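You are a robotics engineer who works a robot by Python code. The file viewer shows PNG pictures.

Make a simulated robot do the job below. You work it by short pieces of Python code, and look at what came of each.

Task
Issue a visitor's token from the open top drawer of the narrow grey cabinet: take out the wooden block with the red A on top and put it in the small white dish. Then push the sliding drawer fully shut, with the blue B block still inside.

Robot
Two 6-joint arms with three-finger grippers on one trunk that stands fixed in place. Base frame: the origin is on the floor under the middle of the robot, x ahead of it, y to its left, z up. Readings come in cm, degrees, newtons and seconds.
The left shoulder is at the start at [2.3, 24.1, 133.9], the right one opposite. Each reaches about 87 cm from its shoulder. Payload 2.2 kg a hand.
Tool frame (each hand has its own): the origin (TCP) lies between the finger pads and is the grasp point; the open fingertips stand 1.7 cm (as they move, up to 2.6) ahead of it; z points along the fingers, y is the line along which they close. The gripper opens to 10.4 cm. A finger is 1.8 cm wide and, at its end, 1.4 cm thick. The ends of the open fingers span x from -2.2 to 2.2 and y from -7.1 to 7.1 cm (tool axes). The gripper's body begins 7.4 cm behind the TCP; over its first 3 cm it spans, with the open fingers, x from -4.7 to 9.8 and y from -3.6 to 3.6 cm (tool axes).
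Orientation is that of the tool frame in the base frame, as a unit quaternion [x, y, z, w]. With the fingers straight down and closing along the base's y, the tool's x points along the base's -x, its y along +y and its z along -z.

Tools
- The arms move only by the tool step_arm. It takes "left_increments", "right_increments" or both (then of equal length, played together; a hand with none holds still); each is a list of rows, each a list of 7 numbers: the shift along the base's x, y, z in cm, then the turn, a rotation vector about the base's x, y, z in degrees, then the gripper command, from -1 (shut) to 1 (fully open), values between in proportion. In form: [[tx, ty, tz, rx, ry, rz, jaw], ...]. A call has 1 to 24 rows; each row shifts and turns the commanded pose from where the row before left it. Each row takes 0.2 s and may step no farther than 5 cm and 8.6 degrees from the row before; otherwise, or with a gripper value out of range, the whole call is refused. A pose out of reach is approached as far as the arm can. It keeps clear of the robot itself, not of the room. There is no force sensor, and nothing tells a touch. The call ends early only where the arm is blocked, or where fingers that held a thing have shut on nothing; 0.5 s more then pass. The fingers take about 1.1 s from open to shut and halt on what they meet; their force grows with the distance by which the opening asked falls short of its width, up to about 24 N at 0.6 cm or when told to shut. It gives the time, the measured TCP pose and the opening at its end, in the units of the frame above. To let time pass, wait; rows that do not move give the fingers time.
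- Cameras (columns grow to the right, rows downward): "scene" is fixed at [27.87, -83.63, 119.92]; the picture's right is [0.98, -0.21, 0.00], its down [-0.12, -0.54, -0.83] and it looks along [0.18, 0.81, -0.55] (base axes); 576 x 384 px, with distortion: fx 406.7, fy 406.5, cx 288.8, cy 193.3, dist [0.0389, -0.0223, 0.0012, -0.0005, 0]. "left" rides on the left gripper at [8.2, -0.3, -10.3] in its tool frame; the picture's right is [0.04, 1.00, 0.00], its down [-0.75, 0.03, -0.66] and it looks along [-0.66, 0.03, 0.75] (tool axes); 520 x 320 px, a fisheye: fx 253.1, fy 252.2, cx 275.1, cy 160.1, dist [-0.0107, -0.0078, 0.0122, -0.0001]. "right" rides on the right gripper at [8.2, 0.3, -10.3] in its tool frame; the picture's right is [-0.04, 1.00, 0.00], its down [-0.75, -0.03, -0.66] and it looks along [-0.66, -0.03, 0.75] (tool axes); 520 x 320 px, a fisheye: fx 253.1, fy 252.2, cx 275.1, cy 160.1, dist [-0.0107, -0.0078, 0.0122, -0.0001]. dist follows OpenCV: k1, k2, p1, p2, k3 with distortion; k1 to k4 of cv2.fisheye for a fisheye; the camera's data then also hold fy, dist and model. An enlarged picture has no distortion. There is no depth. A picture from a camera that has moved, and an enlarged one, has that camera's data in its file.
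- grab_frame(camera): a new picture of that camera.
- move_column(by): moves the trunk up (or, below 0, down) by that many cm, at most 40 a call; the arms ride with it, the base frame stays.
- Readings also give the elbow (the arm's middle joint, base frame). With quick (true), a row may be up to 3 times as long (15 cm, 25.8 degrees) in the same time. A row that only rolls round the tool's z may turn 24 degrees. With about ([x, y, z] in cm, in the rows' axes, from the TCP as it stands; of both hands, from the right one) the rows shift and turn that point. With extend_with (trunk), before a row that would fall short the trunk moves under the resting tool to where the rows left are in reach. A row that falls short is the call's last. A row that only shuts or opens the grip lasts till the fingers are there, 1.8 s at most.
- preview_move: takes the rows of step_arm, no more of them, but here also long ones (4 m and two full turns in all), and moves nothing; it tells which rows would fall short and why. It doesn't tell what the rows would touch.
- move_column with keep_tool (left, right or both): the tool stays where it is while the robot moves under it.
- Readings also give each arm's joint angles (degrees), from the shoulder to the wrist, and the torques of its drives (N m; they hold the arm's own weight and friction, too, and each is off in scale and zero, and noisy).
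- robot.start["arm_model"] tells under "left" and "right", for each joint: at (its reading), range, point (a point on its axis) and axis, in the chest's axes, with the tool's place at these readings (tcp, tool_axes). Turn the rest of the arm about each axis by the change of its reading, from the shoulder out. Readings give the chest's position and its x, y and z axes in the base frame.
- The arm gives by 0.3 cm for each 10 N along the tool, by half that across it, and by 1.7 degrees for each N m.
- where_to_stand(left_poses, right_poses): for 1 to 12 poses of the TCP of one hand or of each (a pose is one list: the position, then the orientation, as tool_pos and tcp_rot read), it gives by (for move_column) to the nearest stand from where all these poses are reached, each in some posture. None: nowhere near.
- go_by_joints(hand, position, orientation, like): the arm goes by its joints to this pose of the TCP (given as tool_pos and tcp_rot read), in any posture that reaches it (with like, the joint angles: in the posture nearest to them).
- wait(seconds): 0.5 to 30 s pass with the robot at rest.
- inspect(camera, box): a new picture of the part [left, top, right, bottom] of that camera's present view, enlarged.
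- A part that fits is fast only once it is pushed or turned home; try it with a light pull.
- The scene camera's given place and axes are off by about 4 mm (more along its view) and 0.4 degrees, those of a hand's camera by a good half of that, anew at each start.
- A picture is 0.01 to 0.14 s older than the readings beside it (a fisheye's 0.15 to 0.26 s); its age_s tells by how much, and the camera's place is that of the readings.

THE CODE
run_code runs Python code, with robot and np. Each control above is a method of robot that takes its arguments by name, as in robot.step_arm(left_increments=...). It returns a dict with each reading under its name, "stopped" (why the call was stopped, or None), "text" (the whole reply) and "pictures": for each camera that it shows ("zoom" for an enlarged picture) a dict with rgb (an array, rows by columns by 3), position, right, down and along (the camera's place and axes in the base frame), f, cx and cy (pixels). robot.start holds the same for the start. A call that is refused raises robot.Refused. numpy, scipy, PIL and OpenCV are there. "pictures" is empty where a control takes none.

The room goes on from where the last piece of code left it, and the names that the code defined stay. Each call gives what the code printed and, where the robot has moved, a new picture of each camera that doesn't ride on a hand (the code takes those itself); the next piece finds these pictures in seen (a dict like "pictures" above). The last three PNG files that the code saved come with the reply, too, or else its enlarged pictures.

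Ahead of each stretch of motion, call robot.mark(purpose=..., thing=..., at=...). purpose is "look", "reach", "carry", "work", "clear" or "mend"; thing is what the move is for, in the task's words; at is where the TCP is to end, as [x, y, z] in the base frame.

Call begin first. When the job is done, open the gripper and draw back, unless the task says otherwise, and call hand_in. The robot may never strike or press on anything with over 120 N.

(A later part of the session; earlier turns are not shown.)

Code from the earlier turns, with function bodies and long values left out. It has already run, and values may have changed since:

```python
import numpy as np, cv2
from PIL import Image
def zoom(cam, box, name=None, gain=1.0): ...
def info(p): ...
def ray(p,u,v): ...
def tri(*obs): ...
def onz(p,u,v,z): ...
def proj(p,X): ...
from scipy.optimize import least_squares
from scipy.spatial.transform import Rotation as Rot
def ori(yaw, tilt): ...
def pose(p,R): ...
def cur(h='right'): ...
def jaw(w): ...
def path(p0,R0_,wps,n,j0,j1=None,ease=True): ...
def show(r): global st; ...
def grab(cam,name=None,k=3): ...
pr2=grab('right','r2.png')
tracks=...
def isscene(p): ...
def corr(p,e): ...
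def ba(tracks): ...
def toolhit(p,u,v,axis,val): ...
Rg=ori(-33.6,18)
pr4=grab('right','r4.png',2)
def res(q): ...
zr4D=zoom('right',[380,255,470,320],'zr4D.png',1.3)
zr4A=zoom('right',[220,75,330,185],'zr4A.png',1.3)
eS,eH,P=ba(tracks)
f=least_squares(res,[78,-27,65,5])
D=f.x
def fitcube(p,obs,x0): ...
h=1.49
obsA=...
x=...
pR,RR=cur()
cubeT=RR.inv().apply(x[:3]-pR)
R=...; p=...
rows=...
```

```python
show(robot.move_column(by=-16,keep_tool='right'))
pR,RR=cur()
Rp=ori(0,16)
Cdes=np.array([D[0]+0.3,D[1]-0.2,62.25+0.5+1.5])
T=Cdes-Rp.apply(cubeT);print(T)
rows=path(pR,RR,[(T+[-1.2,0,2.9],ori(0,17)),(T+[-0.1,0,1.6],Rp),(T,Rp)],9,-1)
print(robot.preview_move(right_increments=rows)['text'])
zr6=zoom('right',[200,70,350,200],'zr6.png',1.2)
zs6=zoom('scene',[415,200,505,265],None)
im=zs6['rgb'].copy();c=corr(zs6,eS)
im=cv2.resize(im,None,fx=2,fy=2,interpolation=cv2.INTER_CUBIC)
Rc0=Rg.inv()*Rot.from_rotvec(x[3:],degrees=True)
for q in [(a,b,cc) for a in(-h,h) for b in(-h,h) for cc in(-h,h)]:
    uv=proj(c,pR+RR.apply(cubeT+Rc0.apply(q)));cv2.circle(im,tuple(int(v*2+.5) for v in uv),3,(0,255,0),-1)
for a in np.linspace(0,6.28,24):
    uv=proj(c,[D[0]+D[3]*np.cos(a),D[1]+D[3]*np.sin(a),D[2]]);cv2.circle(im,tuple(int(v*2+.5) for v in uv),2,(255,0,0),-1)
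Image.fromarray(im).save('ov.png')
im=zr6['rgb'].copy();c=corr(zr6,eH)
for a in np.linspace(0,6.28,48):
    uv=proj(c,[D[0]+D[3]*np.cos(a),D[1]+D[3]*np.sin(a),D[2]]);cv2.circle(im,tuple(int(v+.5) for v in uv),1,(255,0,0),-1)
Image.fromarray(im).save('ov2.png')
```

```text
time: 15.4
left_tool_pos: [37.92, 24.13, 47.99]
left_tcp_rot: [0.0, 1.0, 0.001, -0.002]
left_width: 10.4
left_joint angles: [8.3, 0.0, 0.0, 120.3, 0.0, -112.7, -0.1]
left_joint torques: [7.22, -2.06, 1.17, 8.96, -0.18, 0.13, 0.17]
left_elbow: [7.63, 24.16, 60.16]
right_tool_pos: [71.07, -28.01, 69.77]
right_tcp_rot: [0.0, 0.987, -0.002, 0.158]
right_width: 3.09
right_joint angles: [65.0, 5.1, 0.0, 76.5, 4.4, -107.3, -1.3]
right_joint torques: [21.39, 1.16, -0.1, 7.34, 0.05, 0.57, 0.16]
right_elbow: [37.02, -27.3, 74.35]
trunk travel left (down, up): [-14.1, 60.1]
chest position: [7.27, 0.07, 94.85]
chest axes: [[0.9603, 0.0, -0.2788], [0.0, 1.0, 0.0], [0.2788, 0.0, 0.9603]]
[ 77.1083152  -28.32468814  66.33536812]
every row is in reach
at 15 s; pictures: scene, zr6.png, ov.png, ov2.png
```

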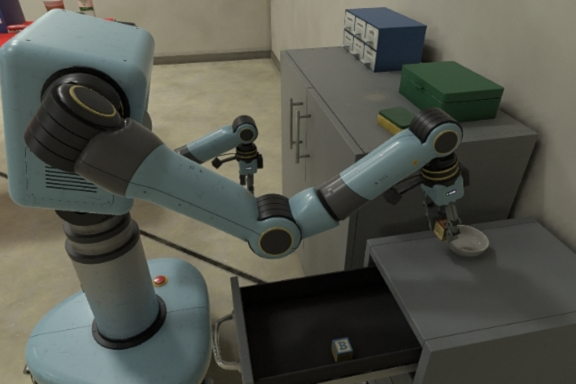

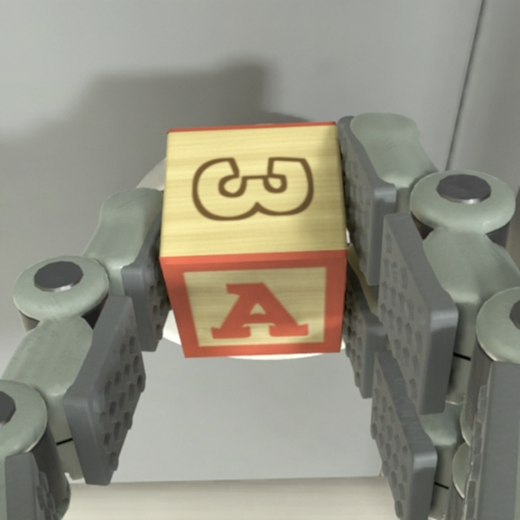

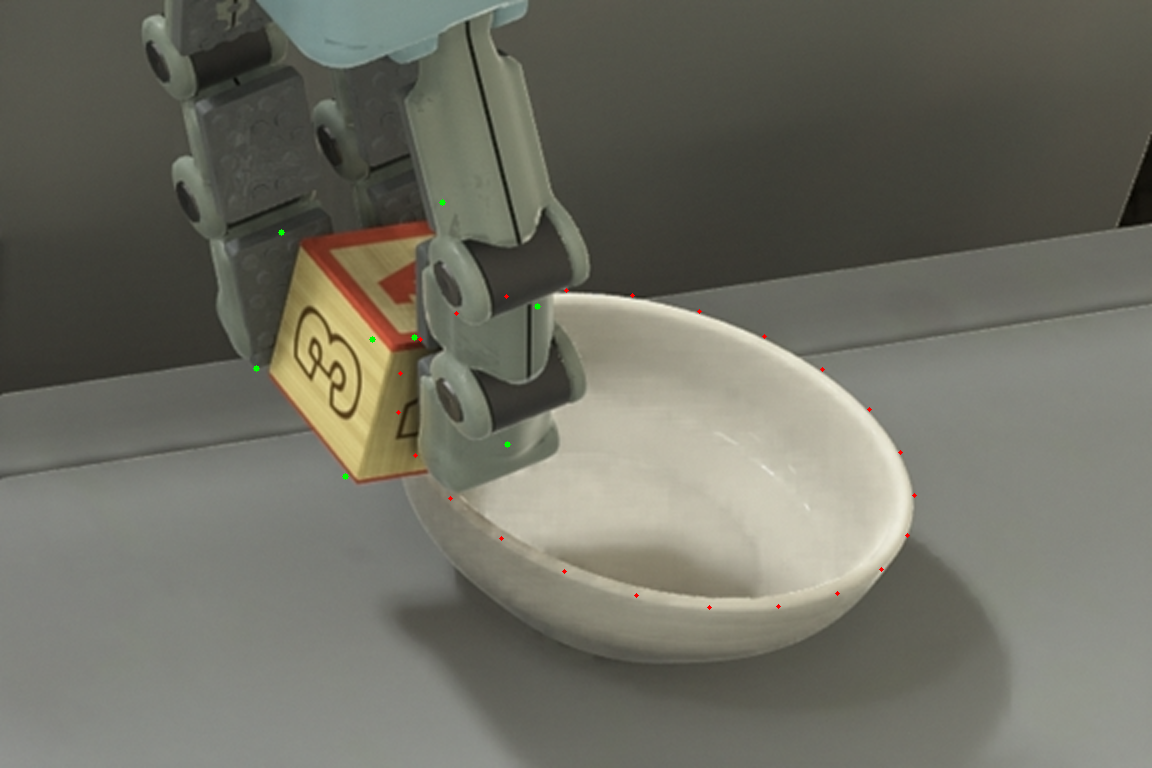

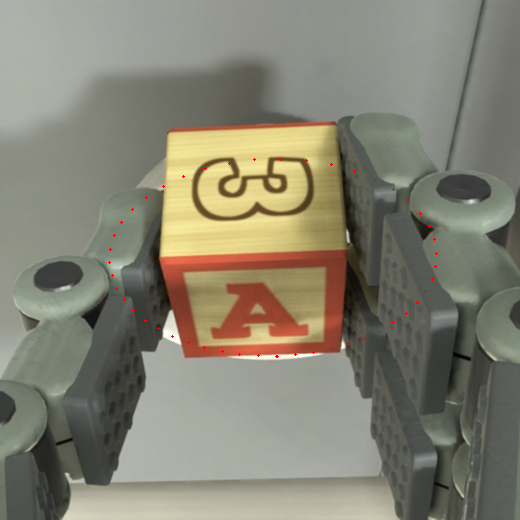

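```python
Rp=ori(0,17)
Cdes=np.array([D[0]+0.1,D[1]-0.2,62.25+0.4+1.5])
T=Cdes-Rp.apply(cubeT);print(T)
rows=path(pR,RR,[(T+[-1.2,0,2.9],ori(0,17.5)),(T+[-0.1,0,1.6],Rp),(T,Rp)],9,-1)
robot.mark(purpose='carry',thing='wooden block with the red A, into the small white dish',at=[float(v) for v in T.round(1)])
show(robot.step_arm(right_increments=rows))
def overlay():
    pR,RR=cur()
    zr=zoom('right',[180,50,370,200]);zs=zoom('scene',[425,205,505,265])
    im=cv2.resize(zs['rgb'].copy(),None,fx=2,fy=2,interpolation=cv2.INTER_CUBIC);c=corr(zs,eS)
    for a in np.linspace(0,6.28,24):
        uv=proj(c,[D[0]+D[3]*np.cos(a),D[1]+D[3]*np.sin(a),D[2]]);cv2.circle(im,tuple(int(v*2+.5) for v in uv),2,(255,0,0),-1)
    Image.fromarray(im).save('ov.png')
    im=cv2.resize(zr['rgb'].copy(),None,fx=2,fy=2,interpolation=cv2.INTER_CUBIC);c=corr(zr,eH)
    for a in np.linspace(0,6.28,48):
        uv=proj(c,[D[0]+D[3]*np.cos(a),D[1]+D[3]*np.sin(a),D[2]]);cv2.circle(im,tuple(int(v*2+.5) for v in uv),2,(255,0,0),-1)
    Image.fromarray(im).save('ov2.png')
overlay()
```

```text
[ 76.87198815 -28.32468814  66.2273002 ]
time: 17.8
left_tool_pos: [37.93, 24.13, 47.98]
left_tcp_rot: [0.0, 1.0, 0.001, -0.002]
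left_width: 10.4
left_joint angles: [8.3, 0.0, 0.0, 120.3, 0.0, -112.6, -0.1]
left_joint torques: [7.29, -1.84, 1.15, 9.05, -0.14, 0.09, 0.14]
left_elbow: [7.63, 24.16, 60.16]
right_tool_pos: [76.95, -28.52, 66.25]
right_tcp_rot: [-0.001, 0.989, -0.001, 0.147]
right_width: 3.09
right_joint angles: [74.4, 4.4, 0.0, 51.1, 3.2, -92.4, -2.8]
right_joint torques: [23.63, 1.44, -0.07, 8.84, 0.04, 0.48, 0.18]
right_elbow: [39.81, -26.63, 79.01]
right joints allow a turn about the tool's z of: [170.0, -170.0]
trunk travel left (down, up): [-14.1, 60.1]
chest position: [7.27, 0.07, 94.85]
chest axes: [[0.9603, 0.0, -0.2788], [0.0, 1.0, 0.0], [0.2788, 0.0, 0.9603]]
at 18 s; pictures: scene, ov.png, ov2.png
```

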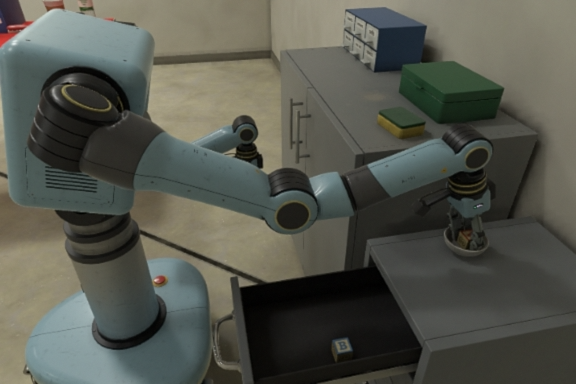

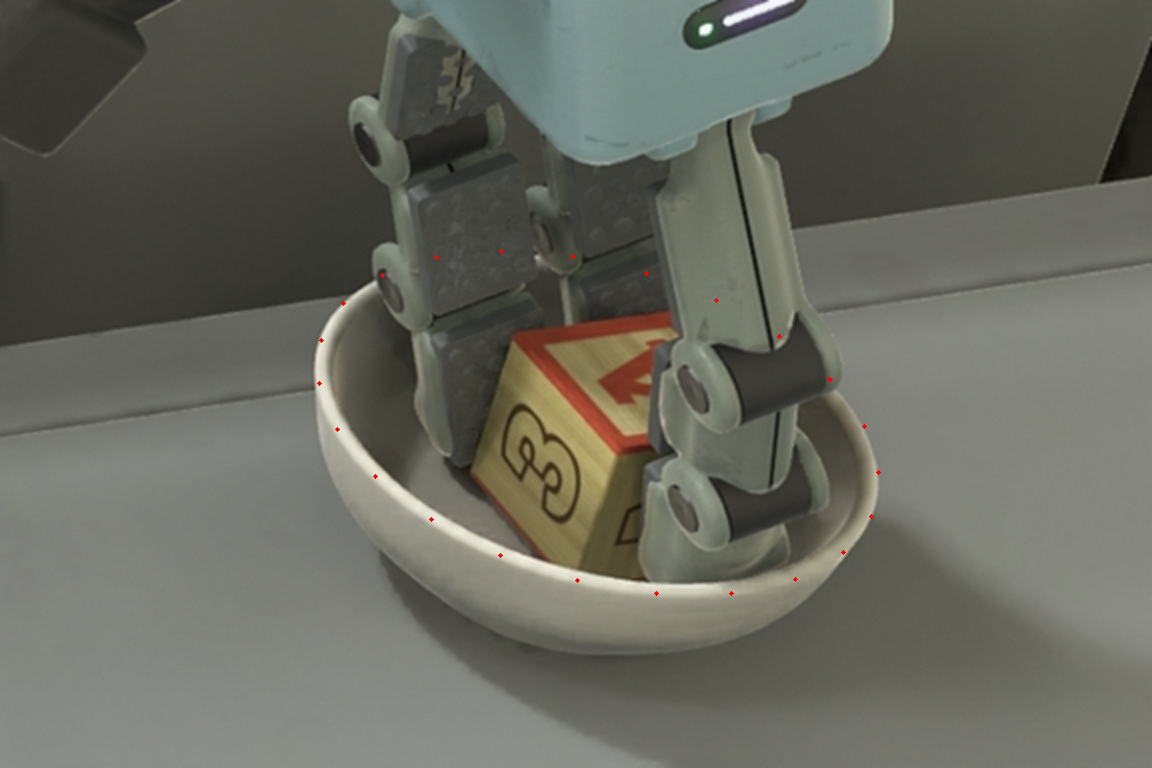

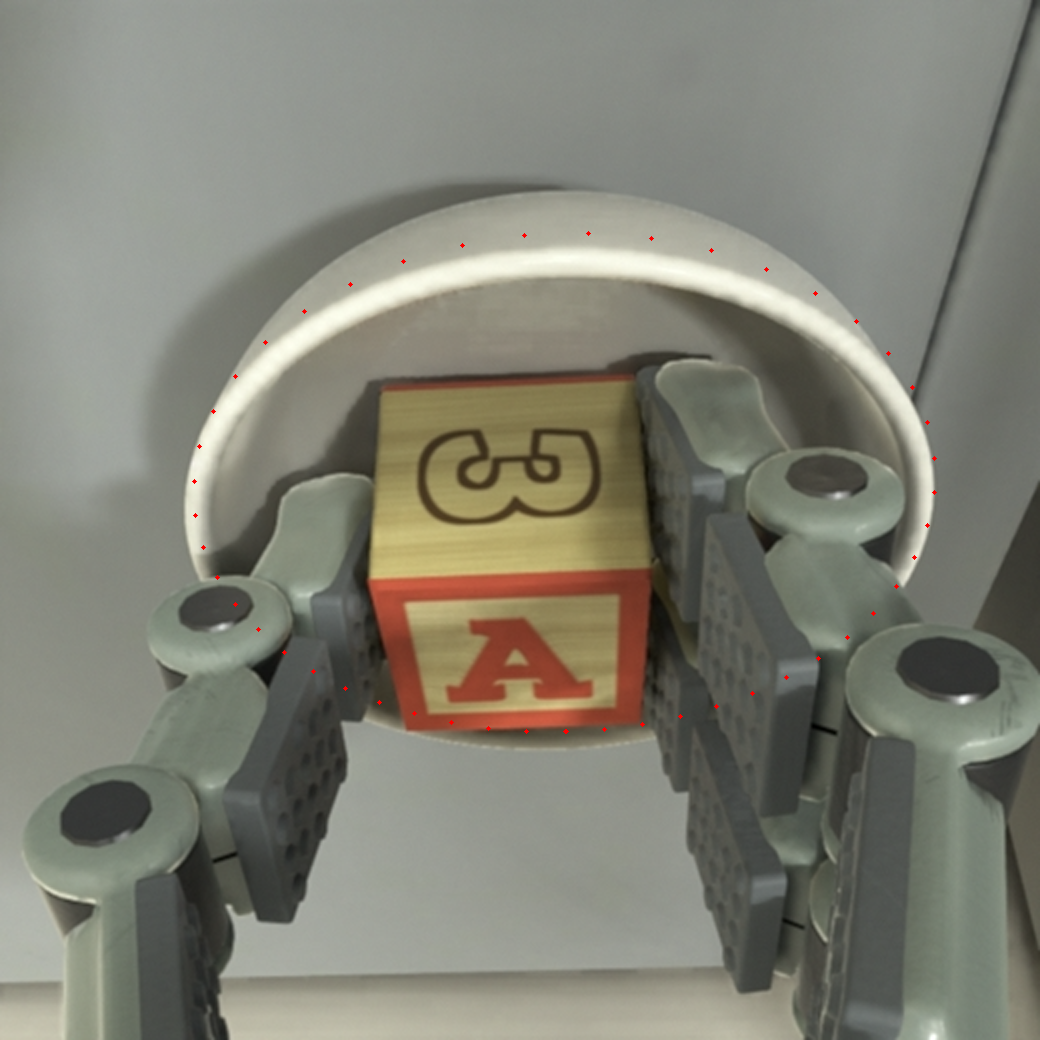

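```python
pR,RR=cur()
j=jaw(3.8)
rows=[[0,0,0,0,0,0,j]]+path(pR,RR,[(pR+[-0.3,0,2.6],RR),(pR+[-2,0,4.2],RR),([71.5,-28.7,70.7],ori(0,18))],8,j)
print(robot.preview_move(right_increments=rows)['text'])
robot.mark(purpose='clear',thing='wooden block with the red A in the small white dish',at=[71.5,-28.7,70.7])
show(robot.step_arm(right_increments=rows))
overlay()
pl7=grab('left','l7.png',2)
```

```text
every row is in reach
time: 20.2
left_tool_pos: [37.93, 24.13, 47.98]
left_tcp_rot: [0.0, 1.0, 0.001, -0.002]
left_width: 10.4
left_joint angles: [8.3, 0.0, 0.0, 120.3, 0.0, -112.6, 0.0]
left_joint torques: [6.68, -2.68, 1.3, 8.92, -0.26, 0.12, 0.14]
left_elbow: [7.63, 24.16, 60.16]
right_tool_pos: [71.39, -28.65, 70.61]
right_tcp_rot: [0.001, 0.988, 0.001, 0.156]
right_width: 3.78
right_joint angles: [66.4, 5.8, 0.0, 75.3, 5.4, -107.6, -1.4]
right_joint torques: [21.54, 2.25, -0.3, 7.77, 0.14, 0.53, 0.2]
right_elbow: [37.23, -27.53, 75.22]
right joints allow a turn about the tool's z of: [170.0, -170.0]
trunk travel left (down, up): [-14.1, 60.1]
chest position: [7.27, 0.06, 94.85]
chest axes: [[0.9603, 0.0, -0.2789], [0.0, 1.0, 0.0001], [0.2789, -0.0001, 0.9603]]
at 20 s; pictures: scene, ov.png, ov2.png, l7.png
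```

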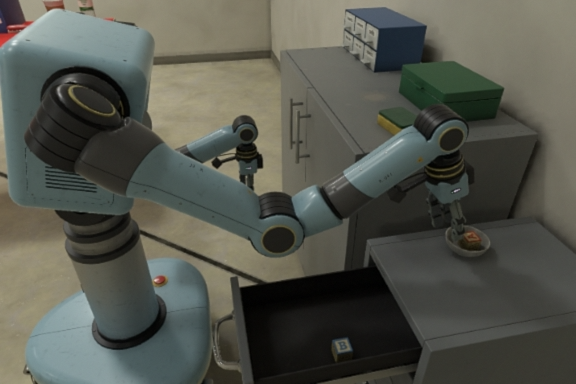

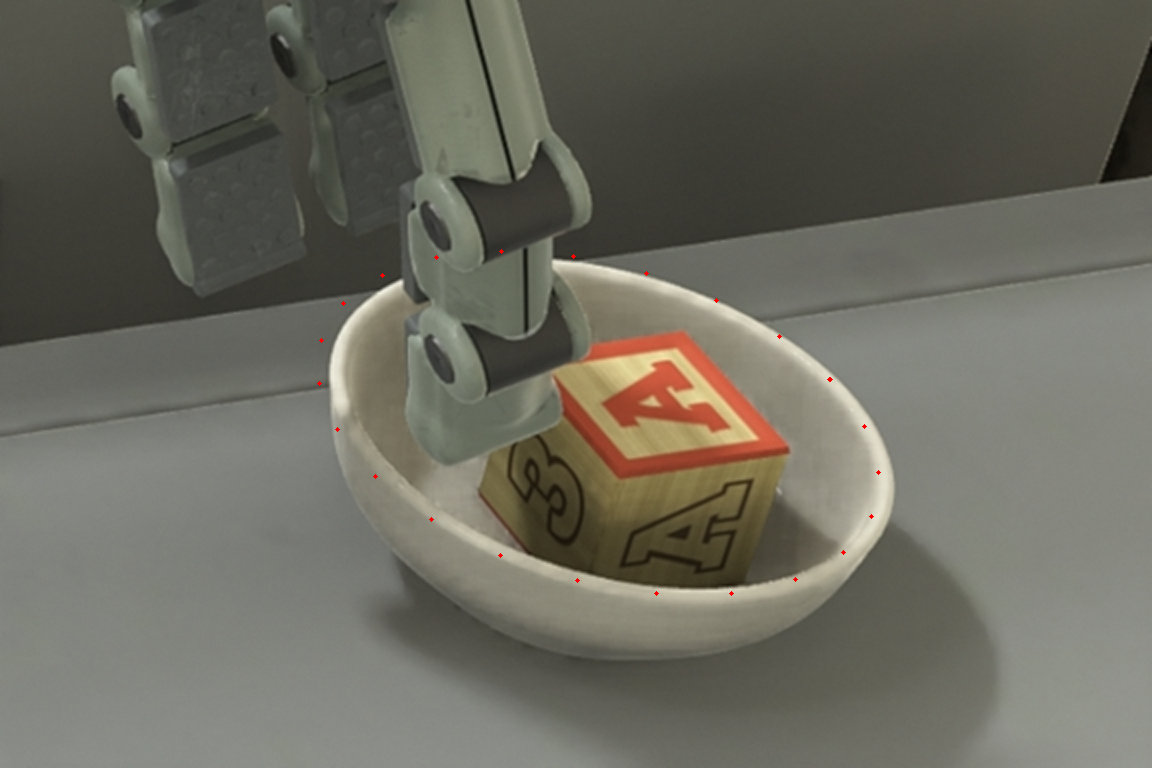

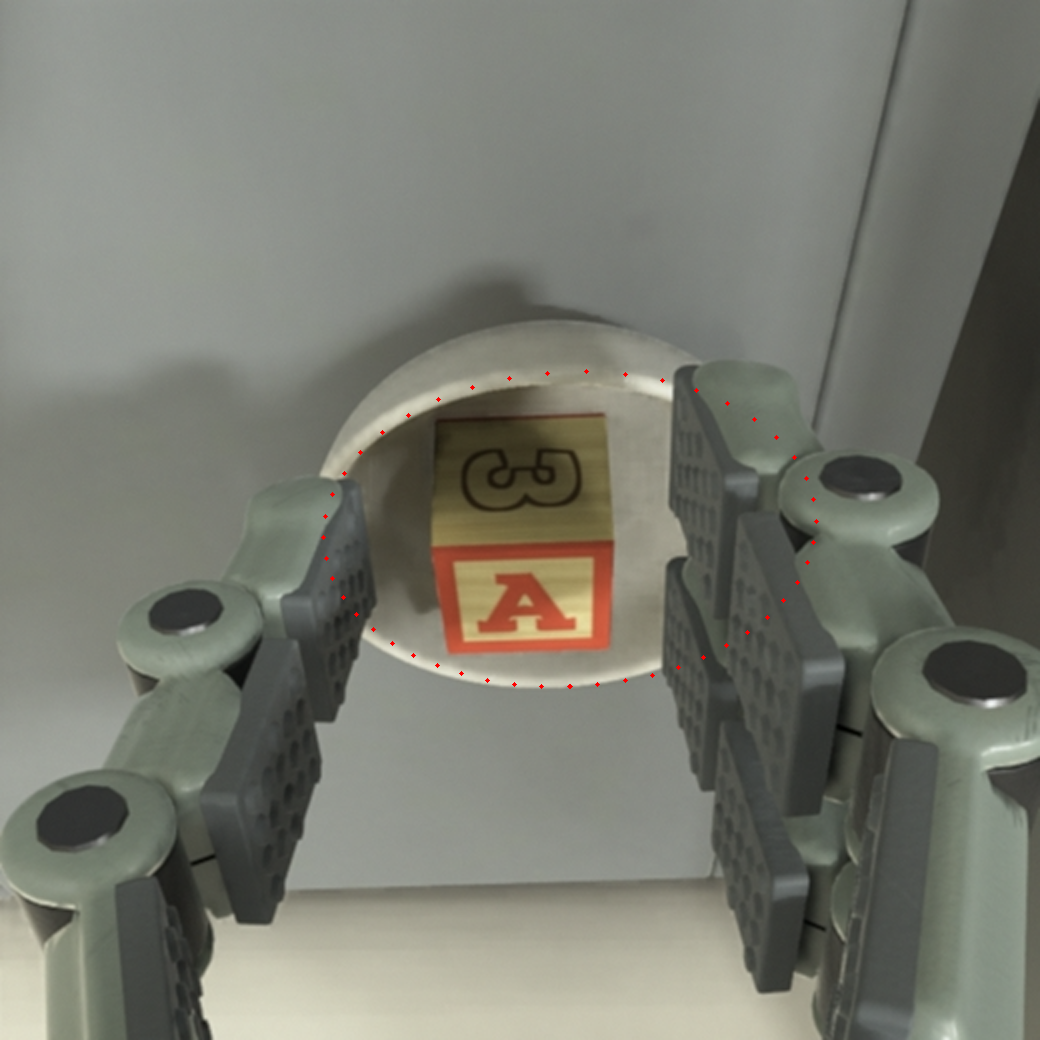

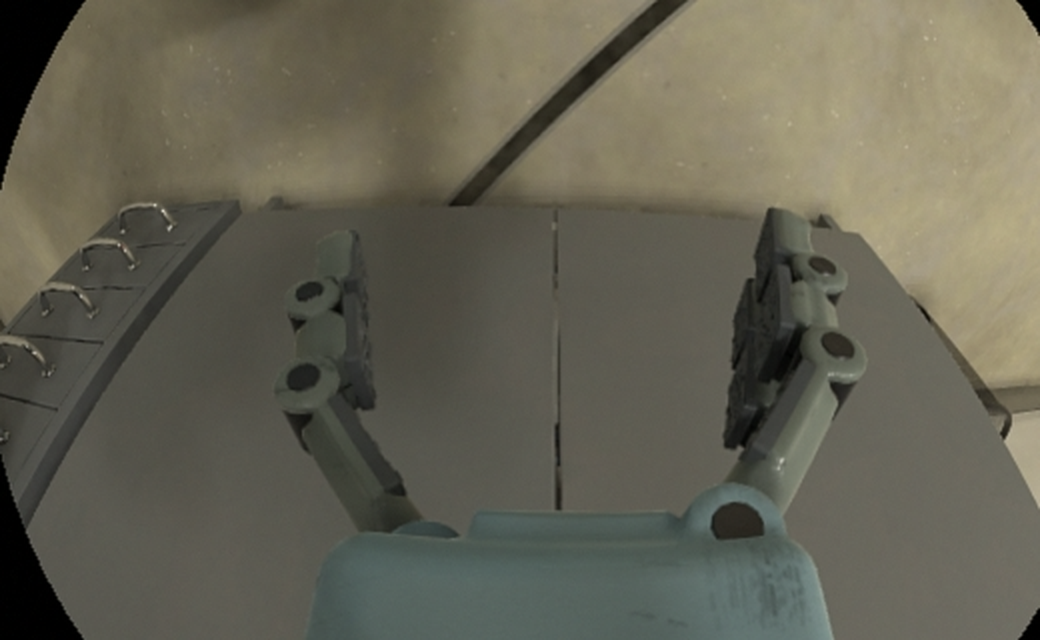

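```python
zl7=zoom('left',[0,120,80,230],'zl7.png',1.2)
robot.mark(purpose='reach',thing='handle of the open top drawer',at=[19.3,-36.0,56.5])
show(robot.move_column(by=17,keep_tool='right'))
pR,RR=cur()
Rq=ori(0,8)
rows=path(pR,RR,[([50,-33,69],ori(0,14)),([28,-35.8,65.8],ori(0,9)),([20.3,-36,62.3],Rq),([18.9,-36,56.4],Rq)],18,jaw(3.8),-1)
print(np.round(rows,2))
print(robot.preview_move(right_increments=rows+[[11,0,0,0,0,0,-1]]*3)['text'])
pl8=grab('left','l8.png',2)
zs8=zoom('scene',[350,320,450,384],'zs8.png',1.4)
```

```text
time: 23.4
left_tool_pos: [37.9, 24.1, 64.9]
left_tcp_rot: [0.0, 1.0, -0.001, 0.002]
left_width: 10.4
left_joint angles: [5.2, 0.1, 0.0, 112.9, 0.2, -111.5, 0.0]
left_joint torques: [9.06, -1.65, 1.39, 8.64, -0.1, 0.14, 0.18]
left_elbow: [6.97, 24.09, 77.3]
right_tool_pos: [71.41, -28.62, 70.57]
right_tcp_rot: [0.0, 0.988, 0.002, 0.155]
right_width: 3.78
right_joint angles: [56.7, 4.4, 0.0, 42.5, 4.0, -75.1, -3.4]
right_joint torques: [22.67, 1.49, -0.19, 9.05, 0.12, 0.48, 0.19]
right_elbow: [33.04, -26.97, 92.0]
trunk travel left (down, up): [-31.1, 43.1]
chest position: [2.93, -0.02, 112.0]
chest axes: [[0.9939, 0.0, -0.1106], [0.0, 1.0, 0.0001], [0.1106, -0.0001, 0.9939]]
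[[-1.45 -0.35 -0.06 -0.02  0.26 -0.   -0.31]
 [-2.06 -0.49 -0.1  -0.02  0.37 -0.   -0.35]
 [-2.6  -0.59 -0.15 -0.03  0.47 -0.   -0.39]
 [-3.06 -0.67 -0.21 -0.03  0.55 -0.   -0.43]
 [-3.45 -0.71 -0.26 -0.04  0.62 -0.   -0.47]
 [-3.76 -0.72 -0.32 -0.04  0.67 -0.   -0.51]
 [-3.99 -0.69 -0.37 -0.04  0.71 -0.01 -0.55]
 [-4.16 -0.66 -0.41 -0.01  0.89 -0.   -0.59]
 [-4.27 -0.68 -0.46  0.    0.96  0.   -0.63]
 [-4.27 -0.63 -0.53  0.    0.96  0.   -0.68]
 [-4.16 -0.52 -0.64  0.    0.94  0.   -0.72]
 [-3.94 -0.35 -0.75  0.    0.91  0.   -0.76]
 [-3.74 -0.17 -0.9   0.    0.7   0.   -0.8 ]
 [-3.77 -0.11 -1.32  0.    0.42  0.   -0.84]
 [-2.33 -0.04 -1.63  0.    0.37  0.   -0.88]
 [-0.91 -0.   -2.05  0.    0.03  0.   -0.92]
 [-0.48  0.   -2.25  0.    0.    0.   -0.96]
 [-0.12  0.   -1.77  0.    0.    0.   -1.  ]]
every row is in reach
at 23 s; pictures: scene, zl7.png, l8.png, zs8.png
```

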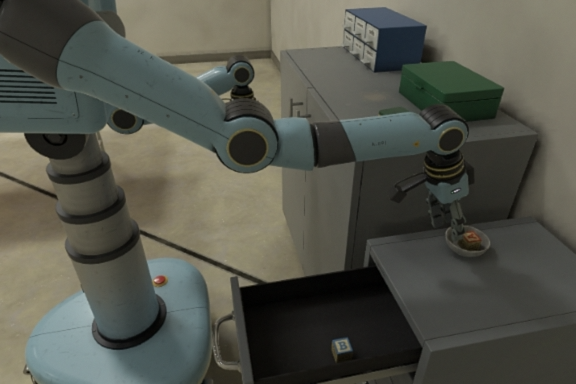

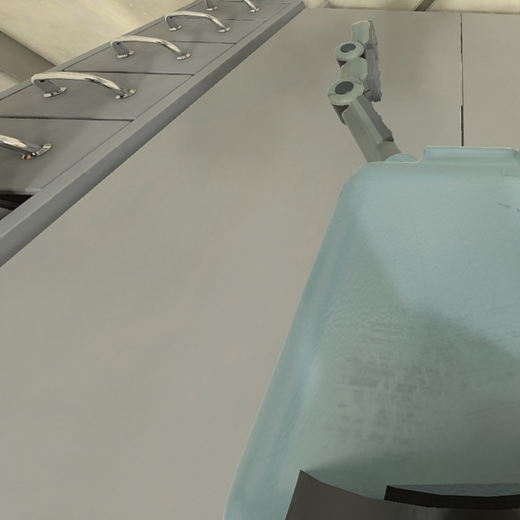

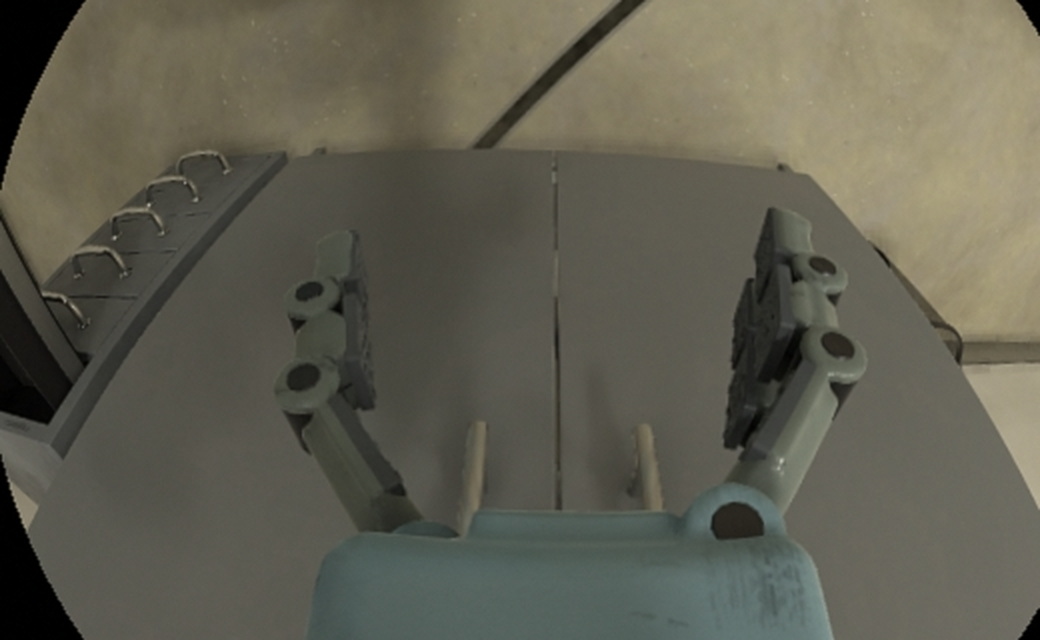

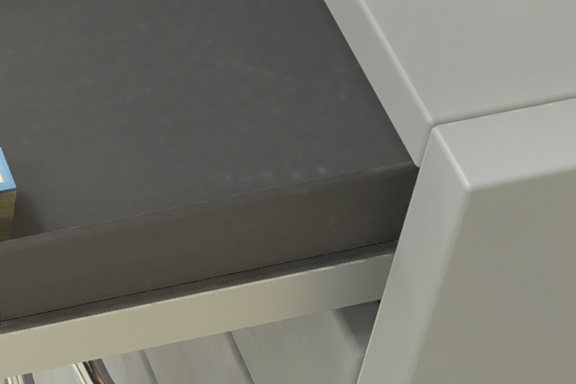

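```python
rows=path(pR,RR,[([50,-33,69],ori(0,14)),([28,-35.8,65.6],ori(0,9)),([20.7,-36,62.0],Rq),([19.3,-36,56.2],Rq)],18,-1)
rows[0][6]=jaw(3.8)
robot.mark(purpose='reach',thing='handle of the open top drawer',at=[19.3,-36.0,56.2])
show(robot.step_arm(right_increments=rows))
pr9=grab('right','r9.png',2)
zr9=zoom('right',[150,50,400,250],'zr9.png',1.2);info(zr9)
zs9=zoom('scene',[150,264,290,384],'zs9.png',1.2)
for n in ('hL','hR','hM','fL'): print(n,proj(corr(zr9,eH),P[n]))
```

```text
time: 27.5
left_tool_pos: [37.88, 24.1, 64.95]
left_tcp_rot: [0.0, 1.0, -0.001, 0.002]
left_width: 10.4
left_joint angles: [5.2, 0.1, 0.0, 112.9, 0.2, -111.5, 0.1]
left_joint torques: [8.97, -1.88, 1.43, 8.64, -0.13, 0.15, 0.16]
left_elbow: [6.97, 24.09, 77.3]
right_tool_pos: [19.2, -36.09, 56.35]
right_tcp_rot: [0.002, 0.997, 0.0, 0.074]
right_width: 0.03
right_joint angles: [-37.3, 34.8, 0.0, 120.5, 22.7, -64.9, 18.8]
right_joint torques: [-1.27, 5.9, -0.14, 6.52, -0.11, 0.25, 0.15]
right_elbow: [-12.4, -43.97, 89.39]
right joints allow a turn about the tool's z of: [150.0, -190.0]
trunk travel left (down, up): [-31.1, 43.1]
chest position: [2.88, -0.02, 112.01]
chest axes: [[0.9939, 0.0, -0.1101], [0.0, 1.0, 0.0001], [0.1101, -0.0001, 0.9939]]
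{'position': array([  9.75, -35.68,  65.31]), 'right': array([0.0426, 0.9991, 0.0047]), 'down': array([ 0.6503, -0.0312,  0.759 ]), 'along': array([ 0.7584, -0.0292, -0.651 ]), 'f': 444.8, 'cx': 260.1, 'cy': 283.4, 'age_s': 0.207, 'rgb': (520, 520, 3)}
hL [404.0698809 365.771447 ]
hR [171.38367949 374.16814002]
hM [286.51423264 327.24333276]
fL [576.70548017 463.54782771]
at 28 s; pictures: scene, r9.png, zr9.png, zs9.png
```

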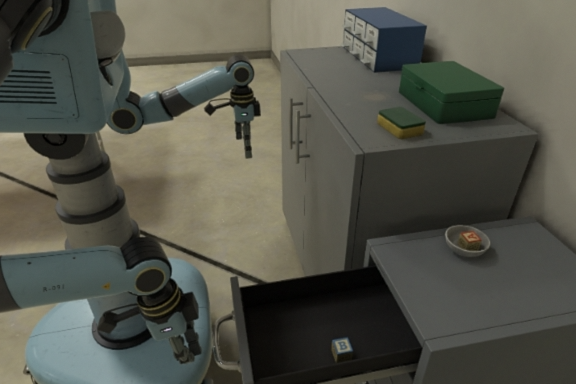

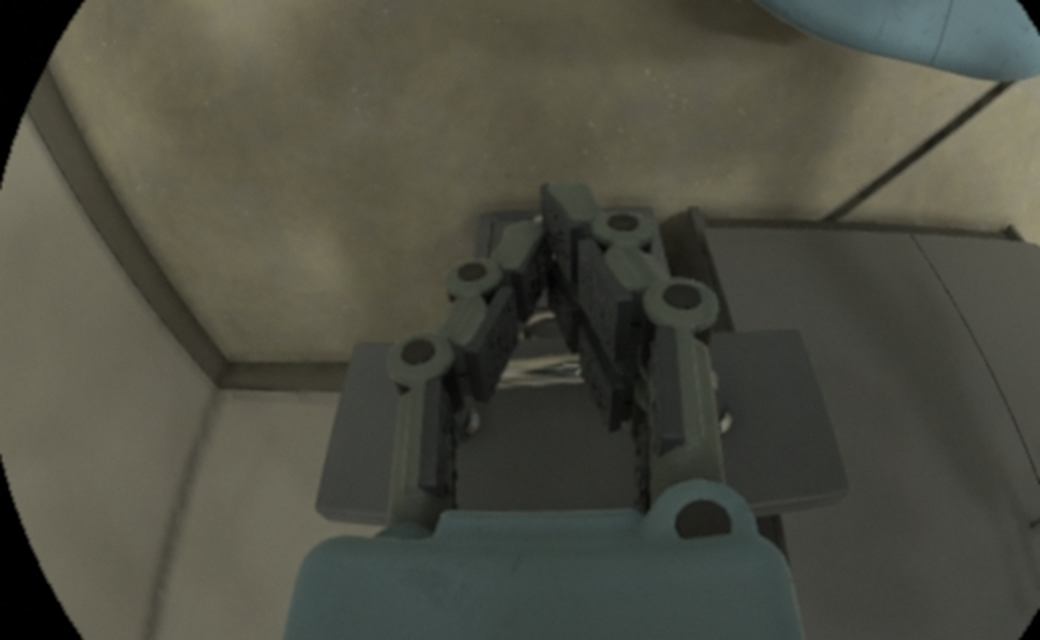

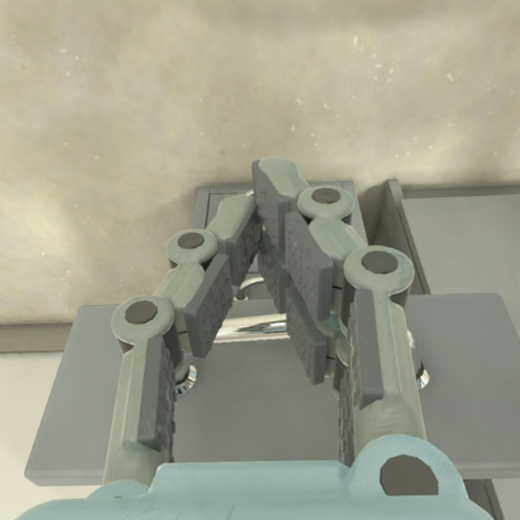

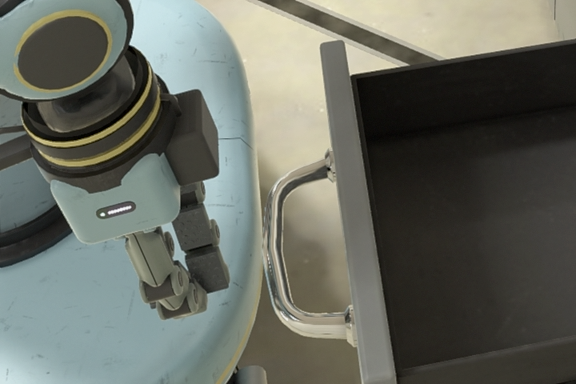

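```python
pR,RR=cur()
rows=path(pR,RR,[([49.5,-35.9,56.1],Rq)],20,-1)
robot.mark(purpose='work',thing='sliding top drawer, push it shut',at=[51.6,-35.9,56.1])
show(robot.step_arm(right_increments=rows))
pr10=grab('right','r10.png',2)
zs10=zoom('scene',[335,230,455,384],'zs10.png',1.2)
zs10b=zoom('scene',[385,325,450,384],'zs10b.png',1.2);info(zs10b)
```

```text
time: 31.9
left_tool_pos: [37.88, 24.12, 64.94]
left_tcp_rot: [0.0, 1.0, -0.001, 0.002]
left_width: 10.4
left_joint angles: [5.2, 0.1, 0.0, 112.9, 0.2, -111.5, 0.1]
left_joint torques: [9.24, -1.64, 1.28, 8.89, -0.08, 0.08, 0.15]
left_elbow: [6.97, 24.09, 77.3]
right_tool_pos: [49.51, -35.82, 55.97]
right_tcp_rot: [0.0, 0.998, 0.0, 0.068]
right_width: 0.03
right_joint angles: [19.0, 15.3, 0.0, 76.7, 15.4, -82.2, -3.4]
right_joint torques: [14.41, 5.33, -0.13, 9.41, 0.2, 0.93, 0.11]
right_elbow: [15.03, -33.36, 80.01]
right joints allow a turn about the tool's z of: [170.0, -160.0]
trunk travel left (down, up): [-31.1, 43.1]
chest position: [2.9, -0.02, 112.0]
chest axes: [[0.9939, 0.0001, -0.1103], [0.0, 1.0, 0.0001], [0.1103, -0.0001, 0.9939]]
{'position': array([ 27.87, -83.63, 119.92]), 'right': array([ 0.9772, -0.2123,  0.    ]), 'down': array([-0.1178, -0.5422, -0.832 ]), 'along': array([ 0.1767,  0.813 , -0.5548]), 'f': 2673.5, 'cx': -551.0, 'cy': -857.6, 'age_s': 0.044, 'rgb': (384, 576, 3)}
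at 32 s; pictures: scene, r10.png, zs10.png, zs10b.png
```

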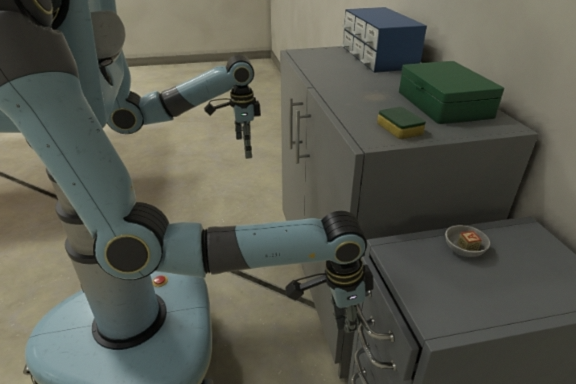

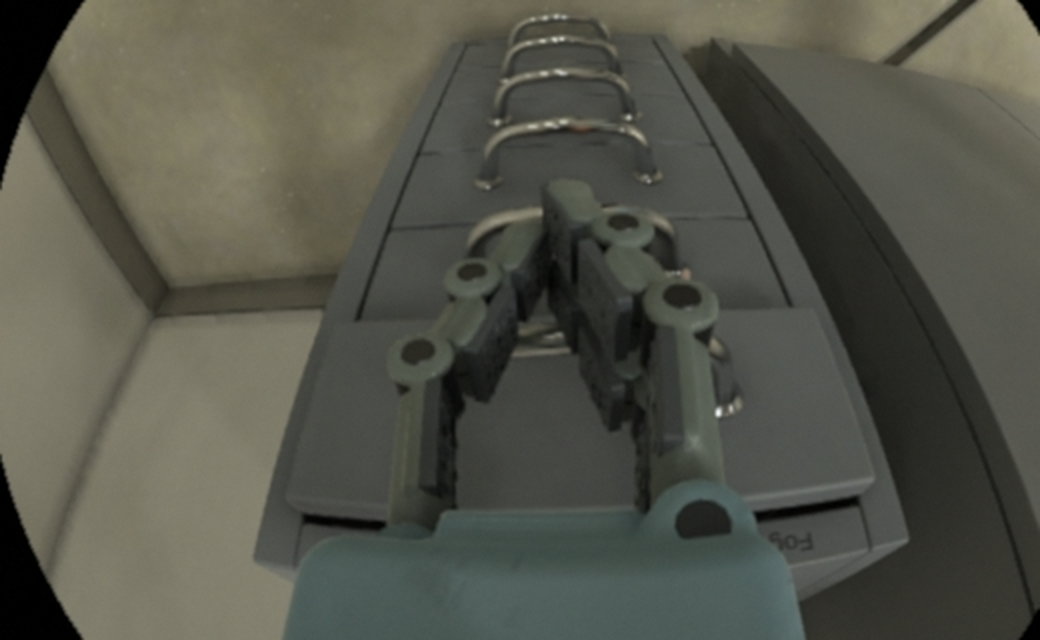

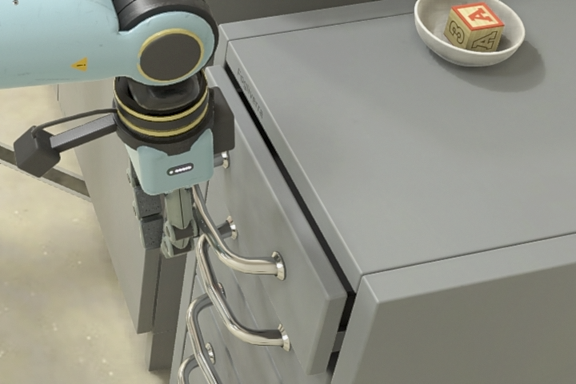

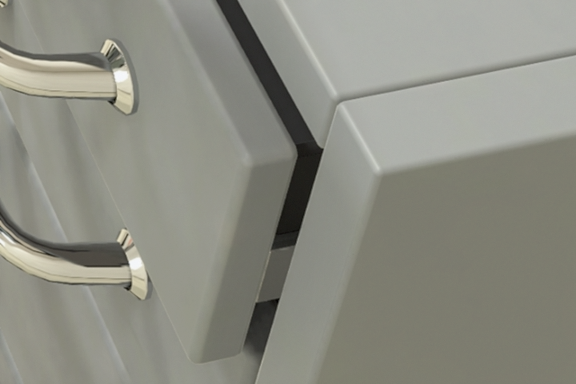

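```python
def ony(p,u,v,y):
    o,d=ray(p,u,v);return (o+d*(y-o[1])/d[1]).round(2)
c=corr(zs10b,eS)
for n,uv,y in [('front top outer',(246,161),-46.8),('front top inner',(298,152),-46.8),('front bottom outer',(191,365),-46.8),('cab top',(337,101),-46.96),('cab under',(321,149),-46.96),('side panel low',(256,383),-46.96),('h1',(121,77),-40.75),('h2',(134,264),-40.75)]:
    print(n,ony(c,*uv,y))
```

```text
front top outer [ 56.6  -46.8   59.29]
front top inner [ 58.07 -46.8   59.22]
front bottom outer [ 56.6  -46.8   50.07]
cab top [ 58.65 -46.96  61.37]
cab under [ 58.59 -46.96  59.4 ]
side panel low [ 58.71 -46.96  48.7 ]
h1 [ 56.53 -40.75  54.75]
h2 [ 58.38 -40.75  45.11]
at 32 s; pictures: none, as the robot has not moved
```

```python
rows=[[d,0,0,0,0,0,-1] for d in (0.5,0.6,0.5,0.35,0.22)]
show(robot.step_arm(right_increments=rows))
pr11=grab('right','r11.png',2)
zs11b=zoom('scene',[385,325,450,384],'zs11b.png',1.2)
```

```text
time: 33.1
left_tool_pos: [37.85, 24.1, 64.95]
left_tcp_rot: [0.001, 1.0, -0.001, 0.002]
left_width: 10.4
left_joint angles: [5.2, 0.1, 0.0, 112.9, 0.2, -111.5, 0.0]
left_joint torques: [9.17, -1.98, 1.39, 8.98, -0.1, 0.11, 0.16]
left_elbow: [6.97, 24.09, 77.3]
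right_tool_pos: [51.53, -35.84, 55.97]
right_tcp_rot: [0.001, 0.998, -0.001, 0.066]
right_width: 0.03
right_joint angles: [22.9, 14.4, 0.0, 71.6, 14.4, -81.1, -4.5]
right_joint torques: [17.78, 5.46, -0.06, 8.94, 0.0, 1.69, 0.18]
right_elbow: [17.14, -32.88, 80.66]
right joints allow a turn about the tool's z of: [170.0, -160.0]
trunk travel left (down, up): [-31.1, 43.1]
chest position: [2.93, 0.03, 111.95]
chest axes: [[0.994, -0.0003, -0.1097], [0.0003, 1.0, -0.0001], [0.1097, 0.0, 0.994]]
at 33 s; pictures: scene, r11.png, zs11b.png
```

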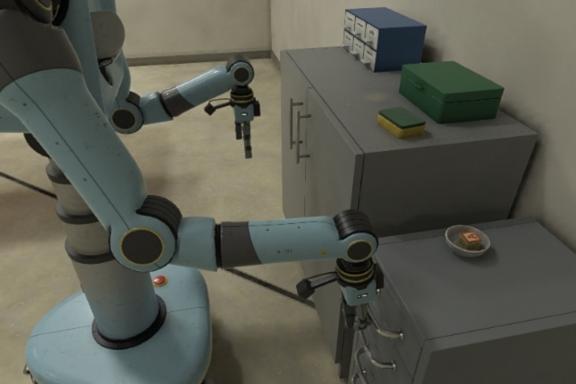

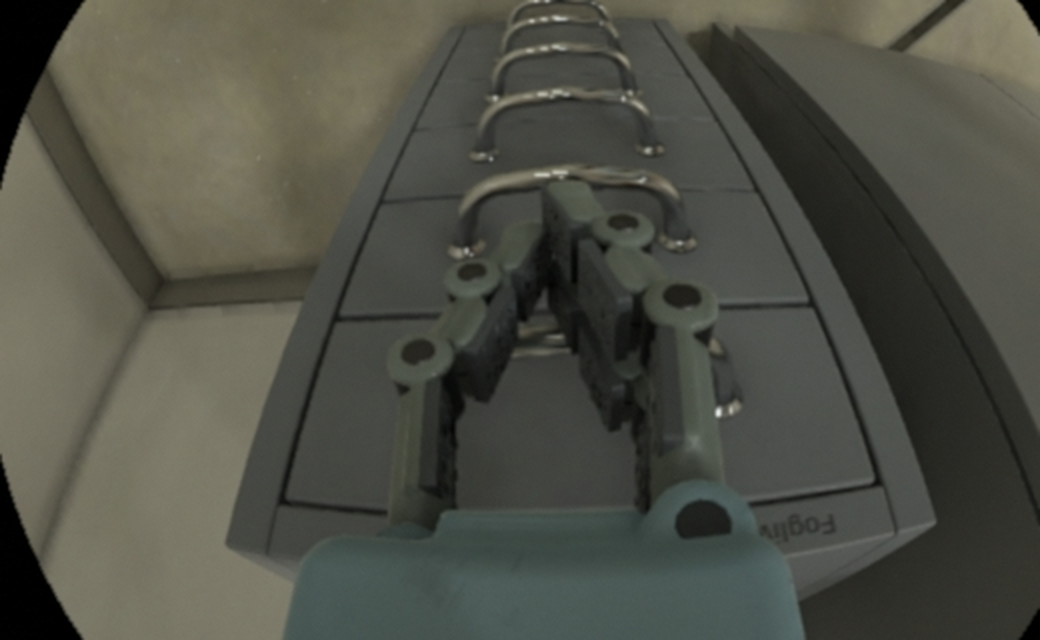

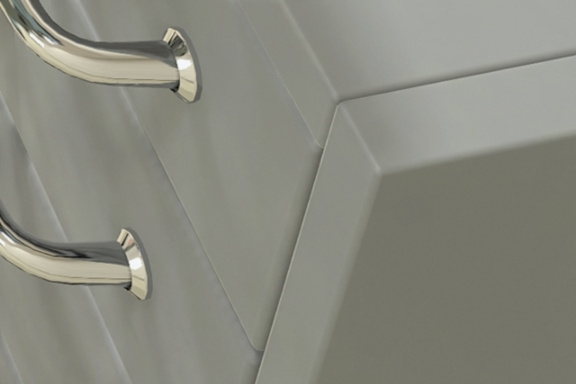

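```python
c=corr(zs11b,eS);print(ony(c,183,65,-40.75),ony(c,134,264,-40.75))
pR,RR=cur()
rows=path(pR,RR,[(pR+[-5,0,1.5],RR),([40,-35.5,66],ori(0,5))],8,-1,1)
rows[0][6]=-1
for r in rows[1:]: r[6]=1
print(robot.preview_move(right_increments=rows)['text'])
robot.mark(purpose='clear',thing='shut top drawer',at=[40,-35.5,66])
show(robot.step_arm(right_increments=rows))
pr12=grab('right','r12.png',2)
zs12=zoom('scene',[340,210,520,384],'zs12.png',1.2)
zs12b=zoom('scene',[385,325,450,384],'zs12b.png',1.2)
```

```text
[ 58.43 -40.75  54.74] [ 58.38 -40.75  45.11]
every row is in reach
time: 35.2
left_tool_pos: [37.88, 24.11, 64.94]
left_tcp_rot: [0.0, 1.0, -0.001, 0.002]
left_width: 10.4
left_joint angles: [5.2, 0.1, 0.0, 112.9, 0.2, -111.5, 0.1]
left_joint torques: [9.01, -2.58, 1.35, 9.26, -0.21, 0.09, 0.14]
left_elbow: [6.97, 24.09, 77.3]
right_tool_pos: [40.22, -35.45, 66.15]
right_tcp_rot: [-0.001, 0.999, 0.003, 0.046]
right_width: 10.32
right_joint angles: [5.3, 25.7, 0.0, 109.8, 26.4, -101.4, 8.6]
right_joint torques: [9.57, 6.98, -0.18, 7.02, -0.02, 0.11, 0.14]
right_elbow: [7.54, -38.75, 81.01]
right joints allow a turn about the tool's z of: [160.0, -180.0]
trunk travel left (down, up): [-31.1, 43.1]
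chest position: [2.94, -0.1, 111.81]
chest axes: [[0.9939, 0.0, -0.1102], [0.0, 1.0, 0.0001], [0.1102, -0.0001, 0.9939]]
at 35 s; pictures: scene, r12.png, zs12.png, zs12b.png
```

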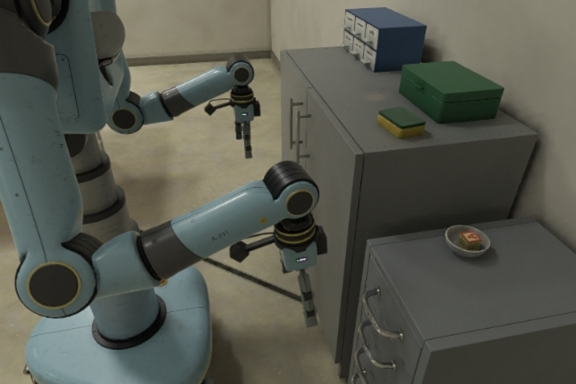

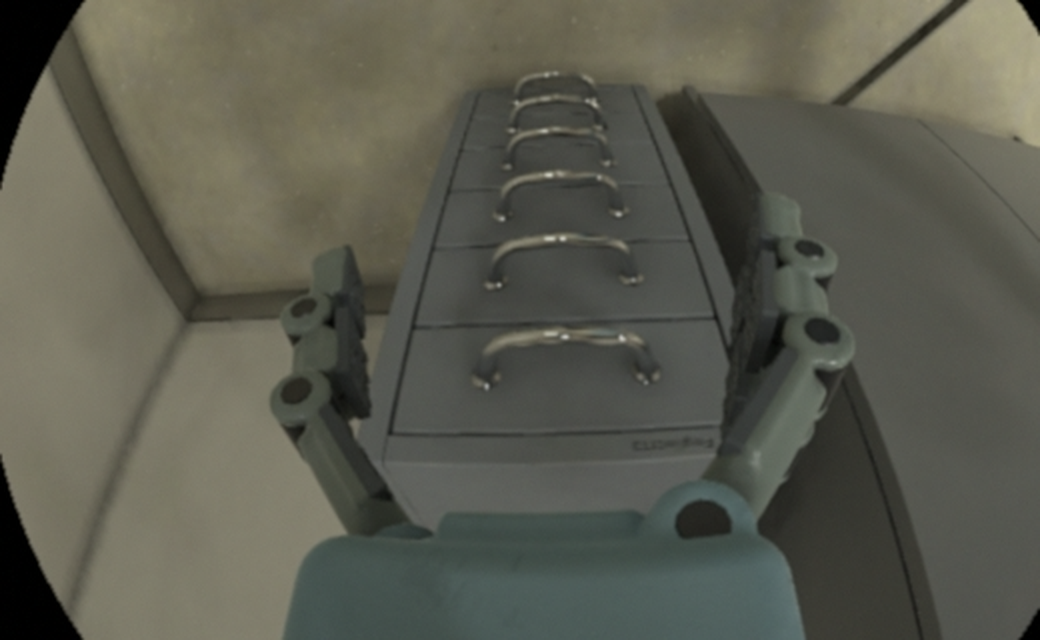

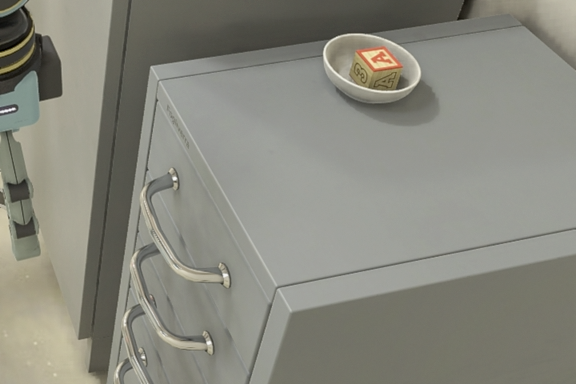

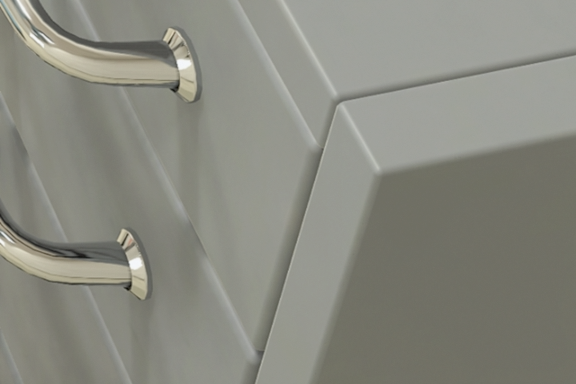

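Request:
hand_in()

```text
Handed in.
```

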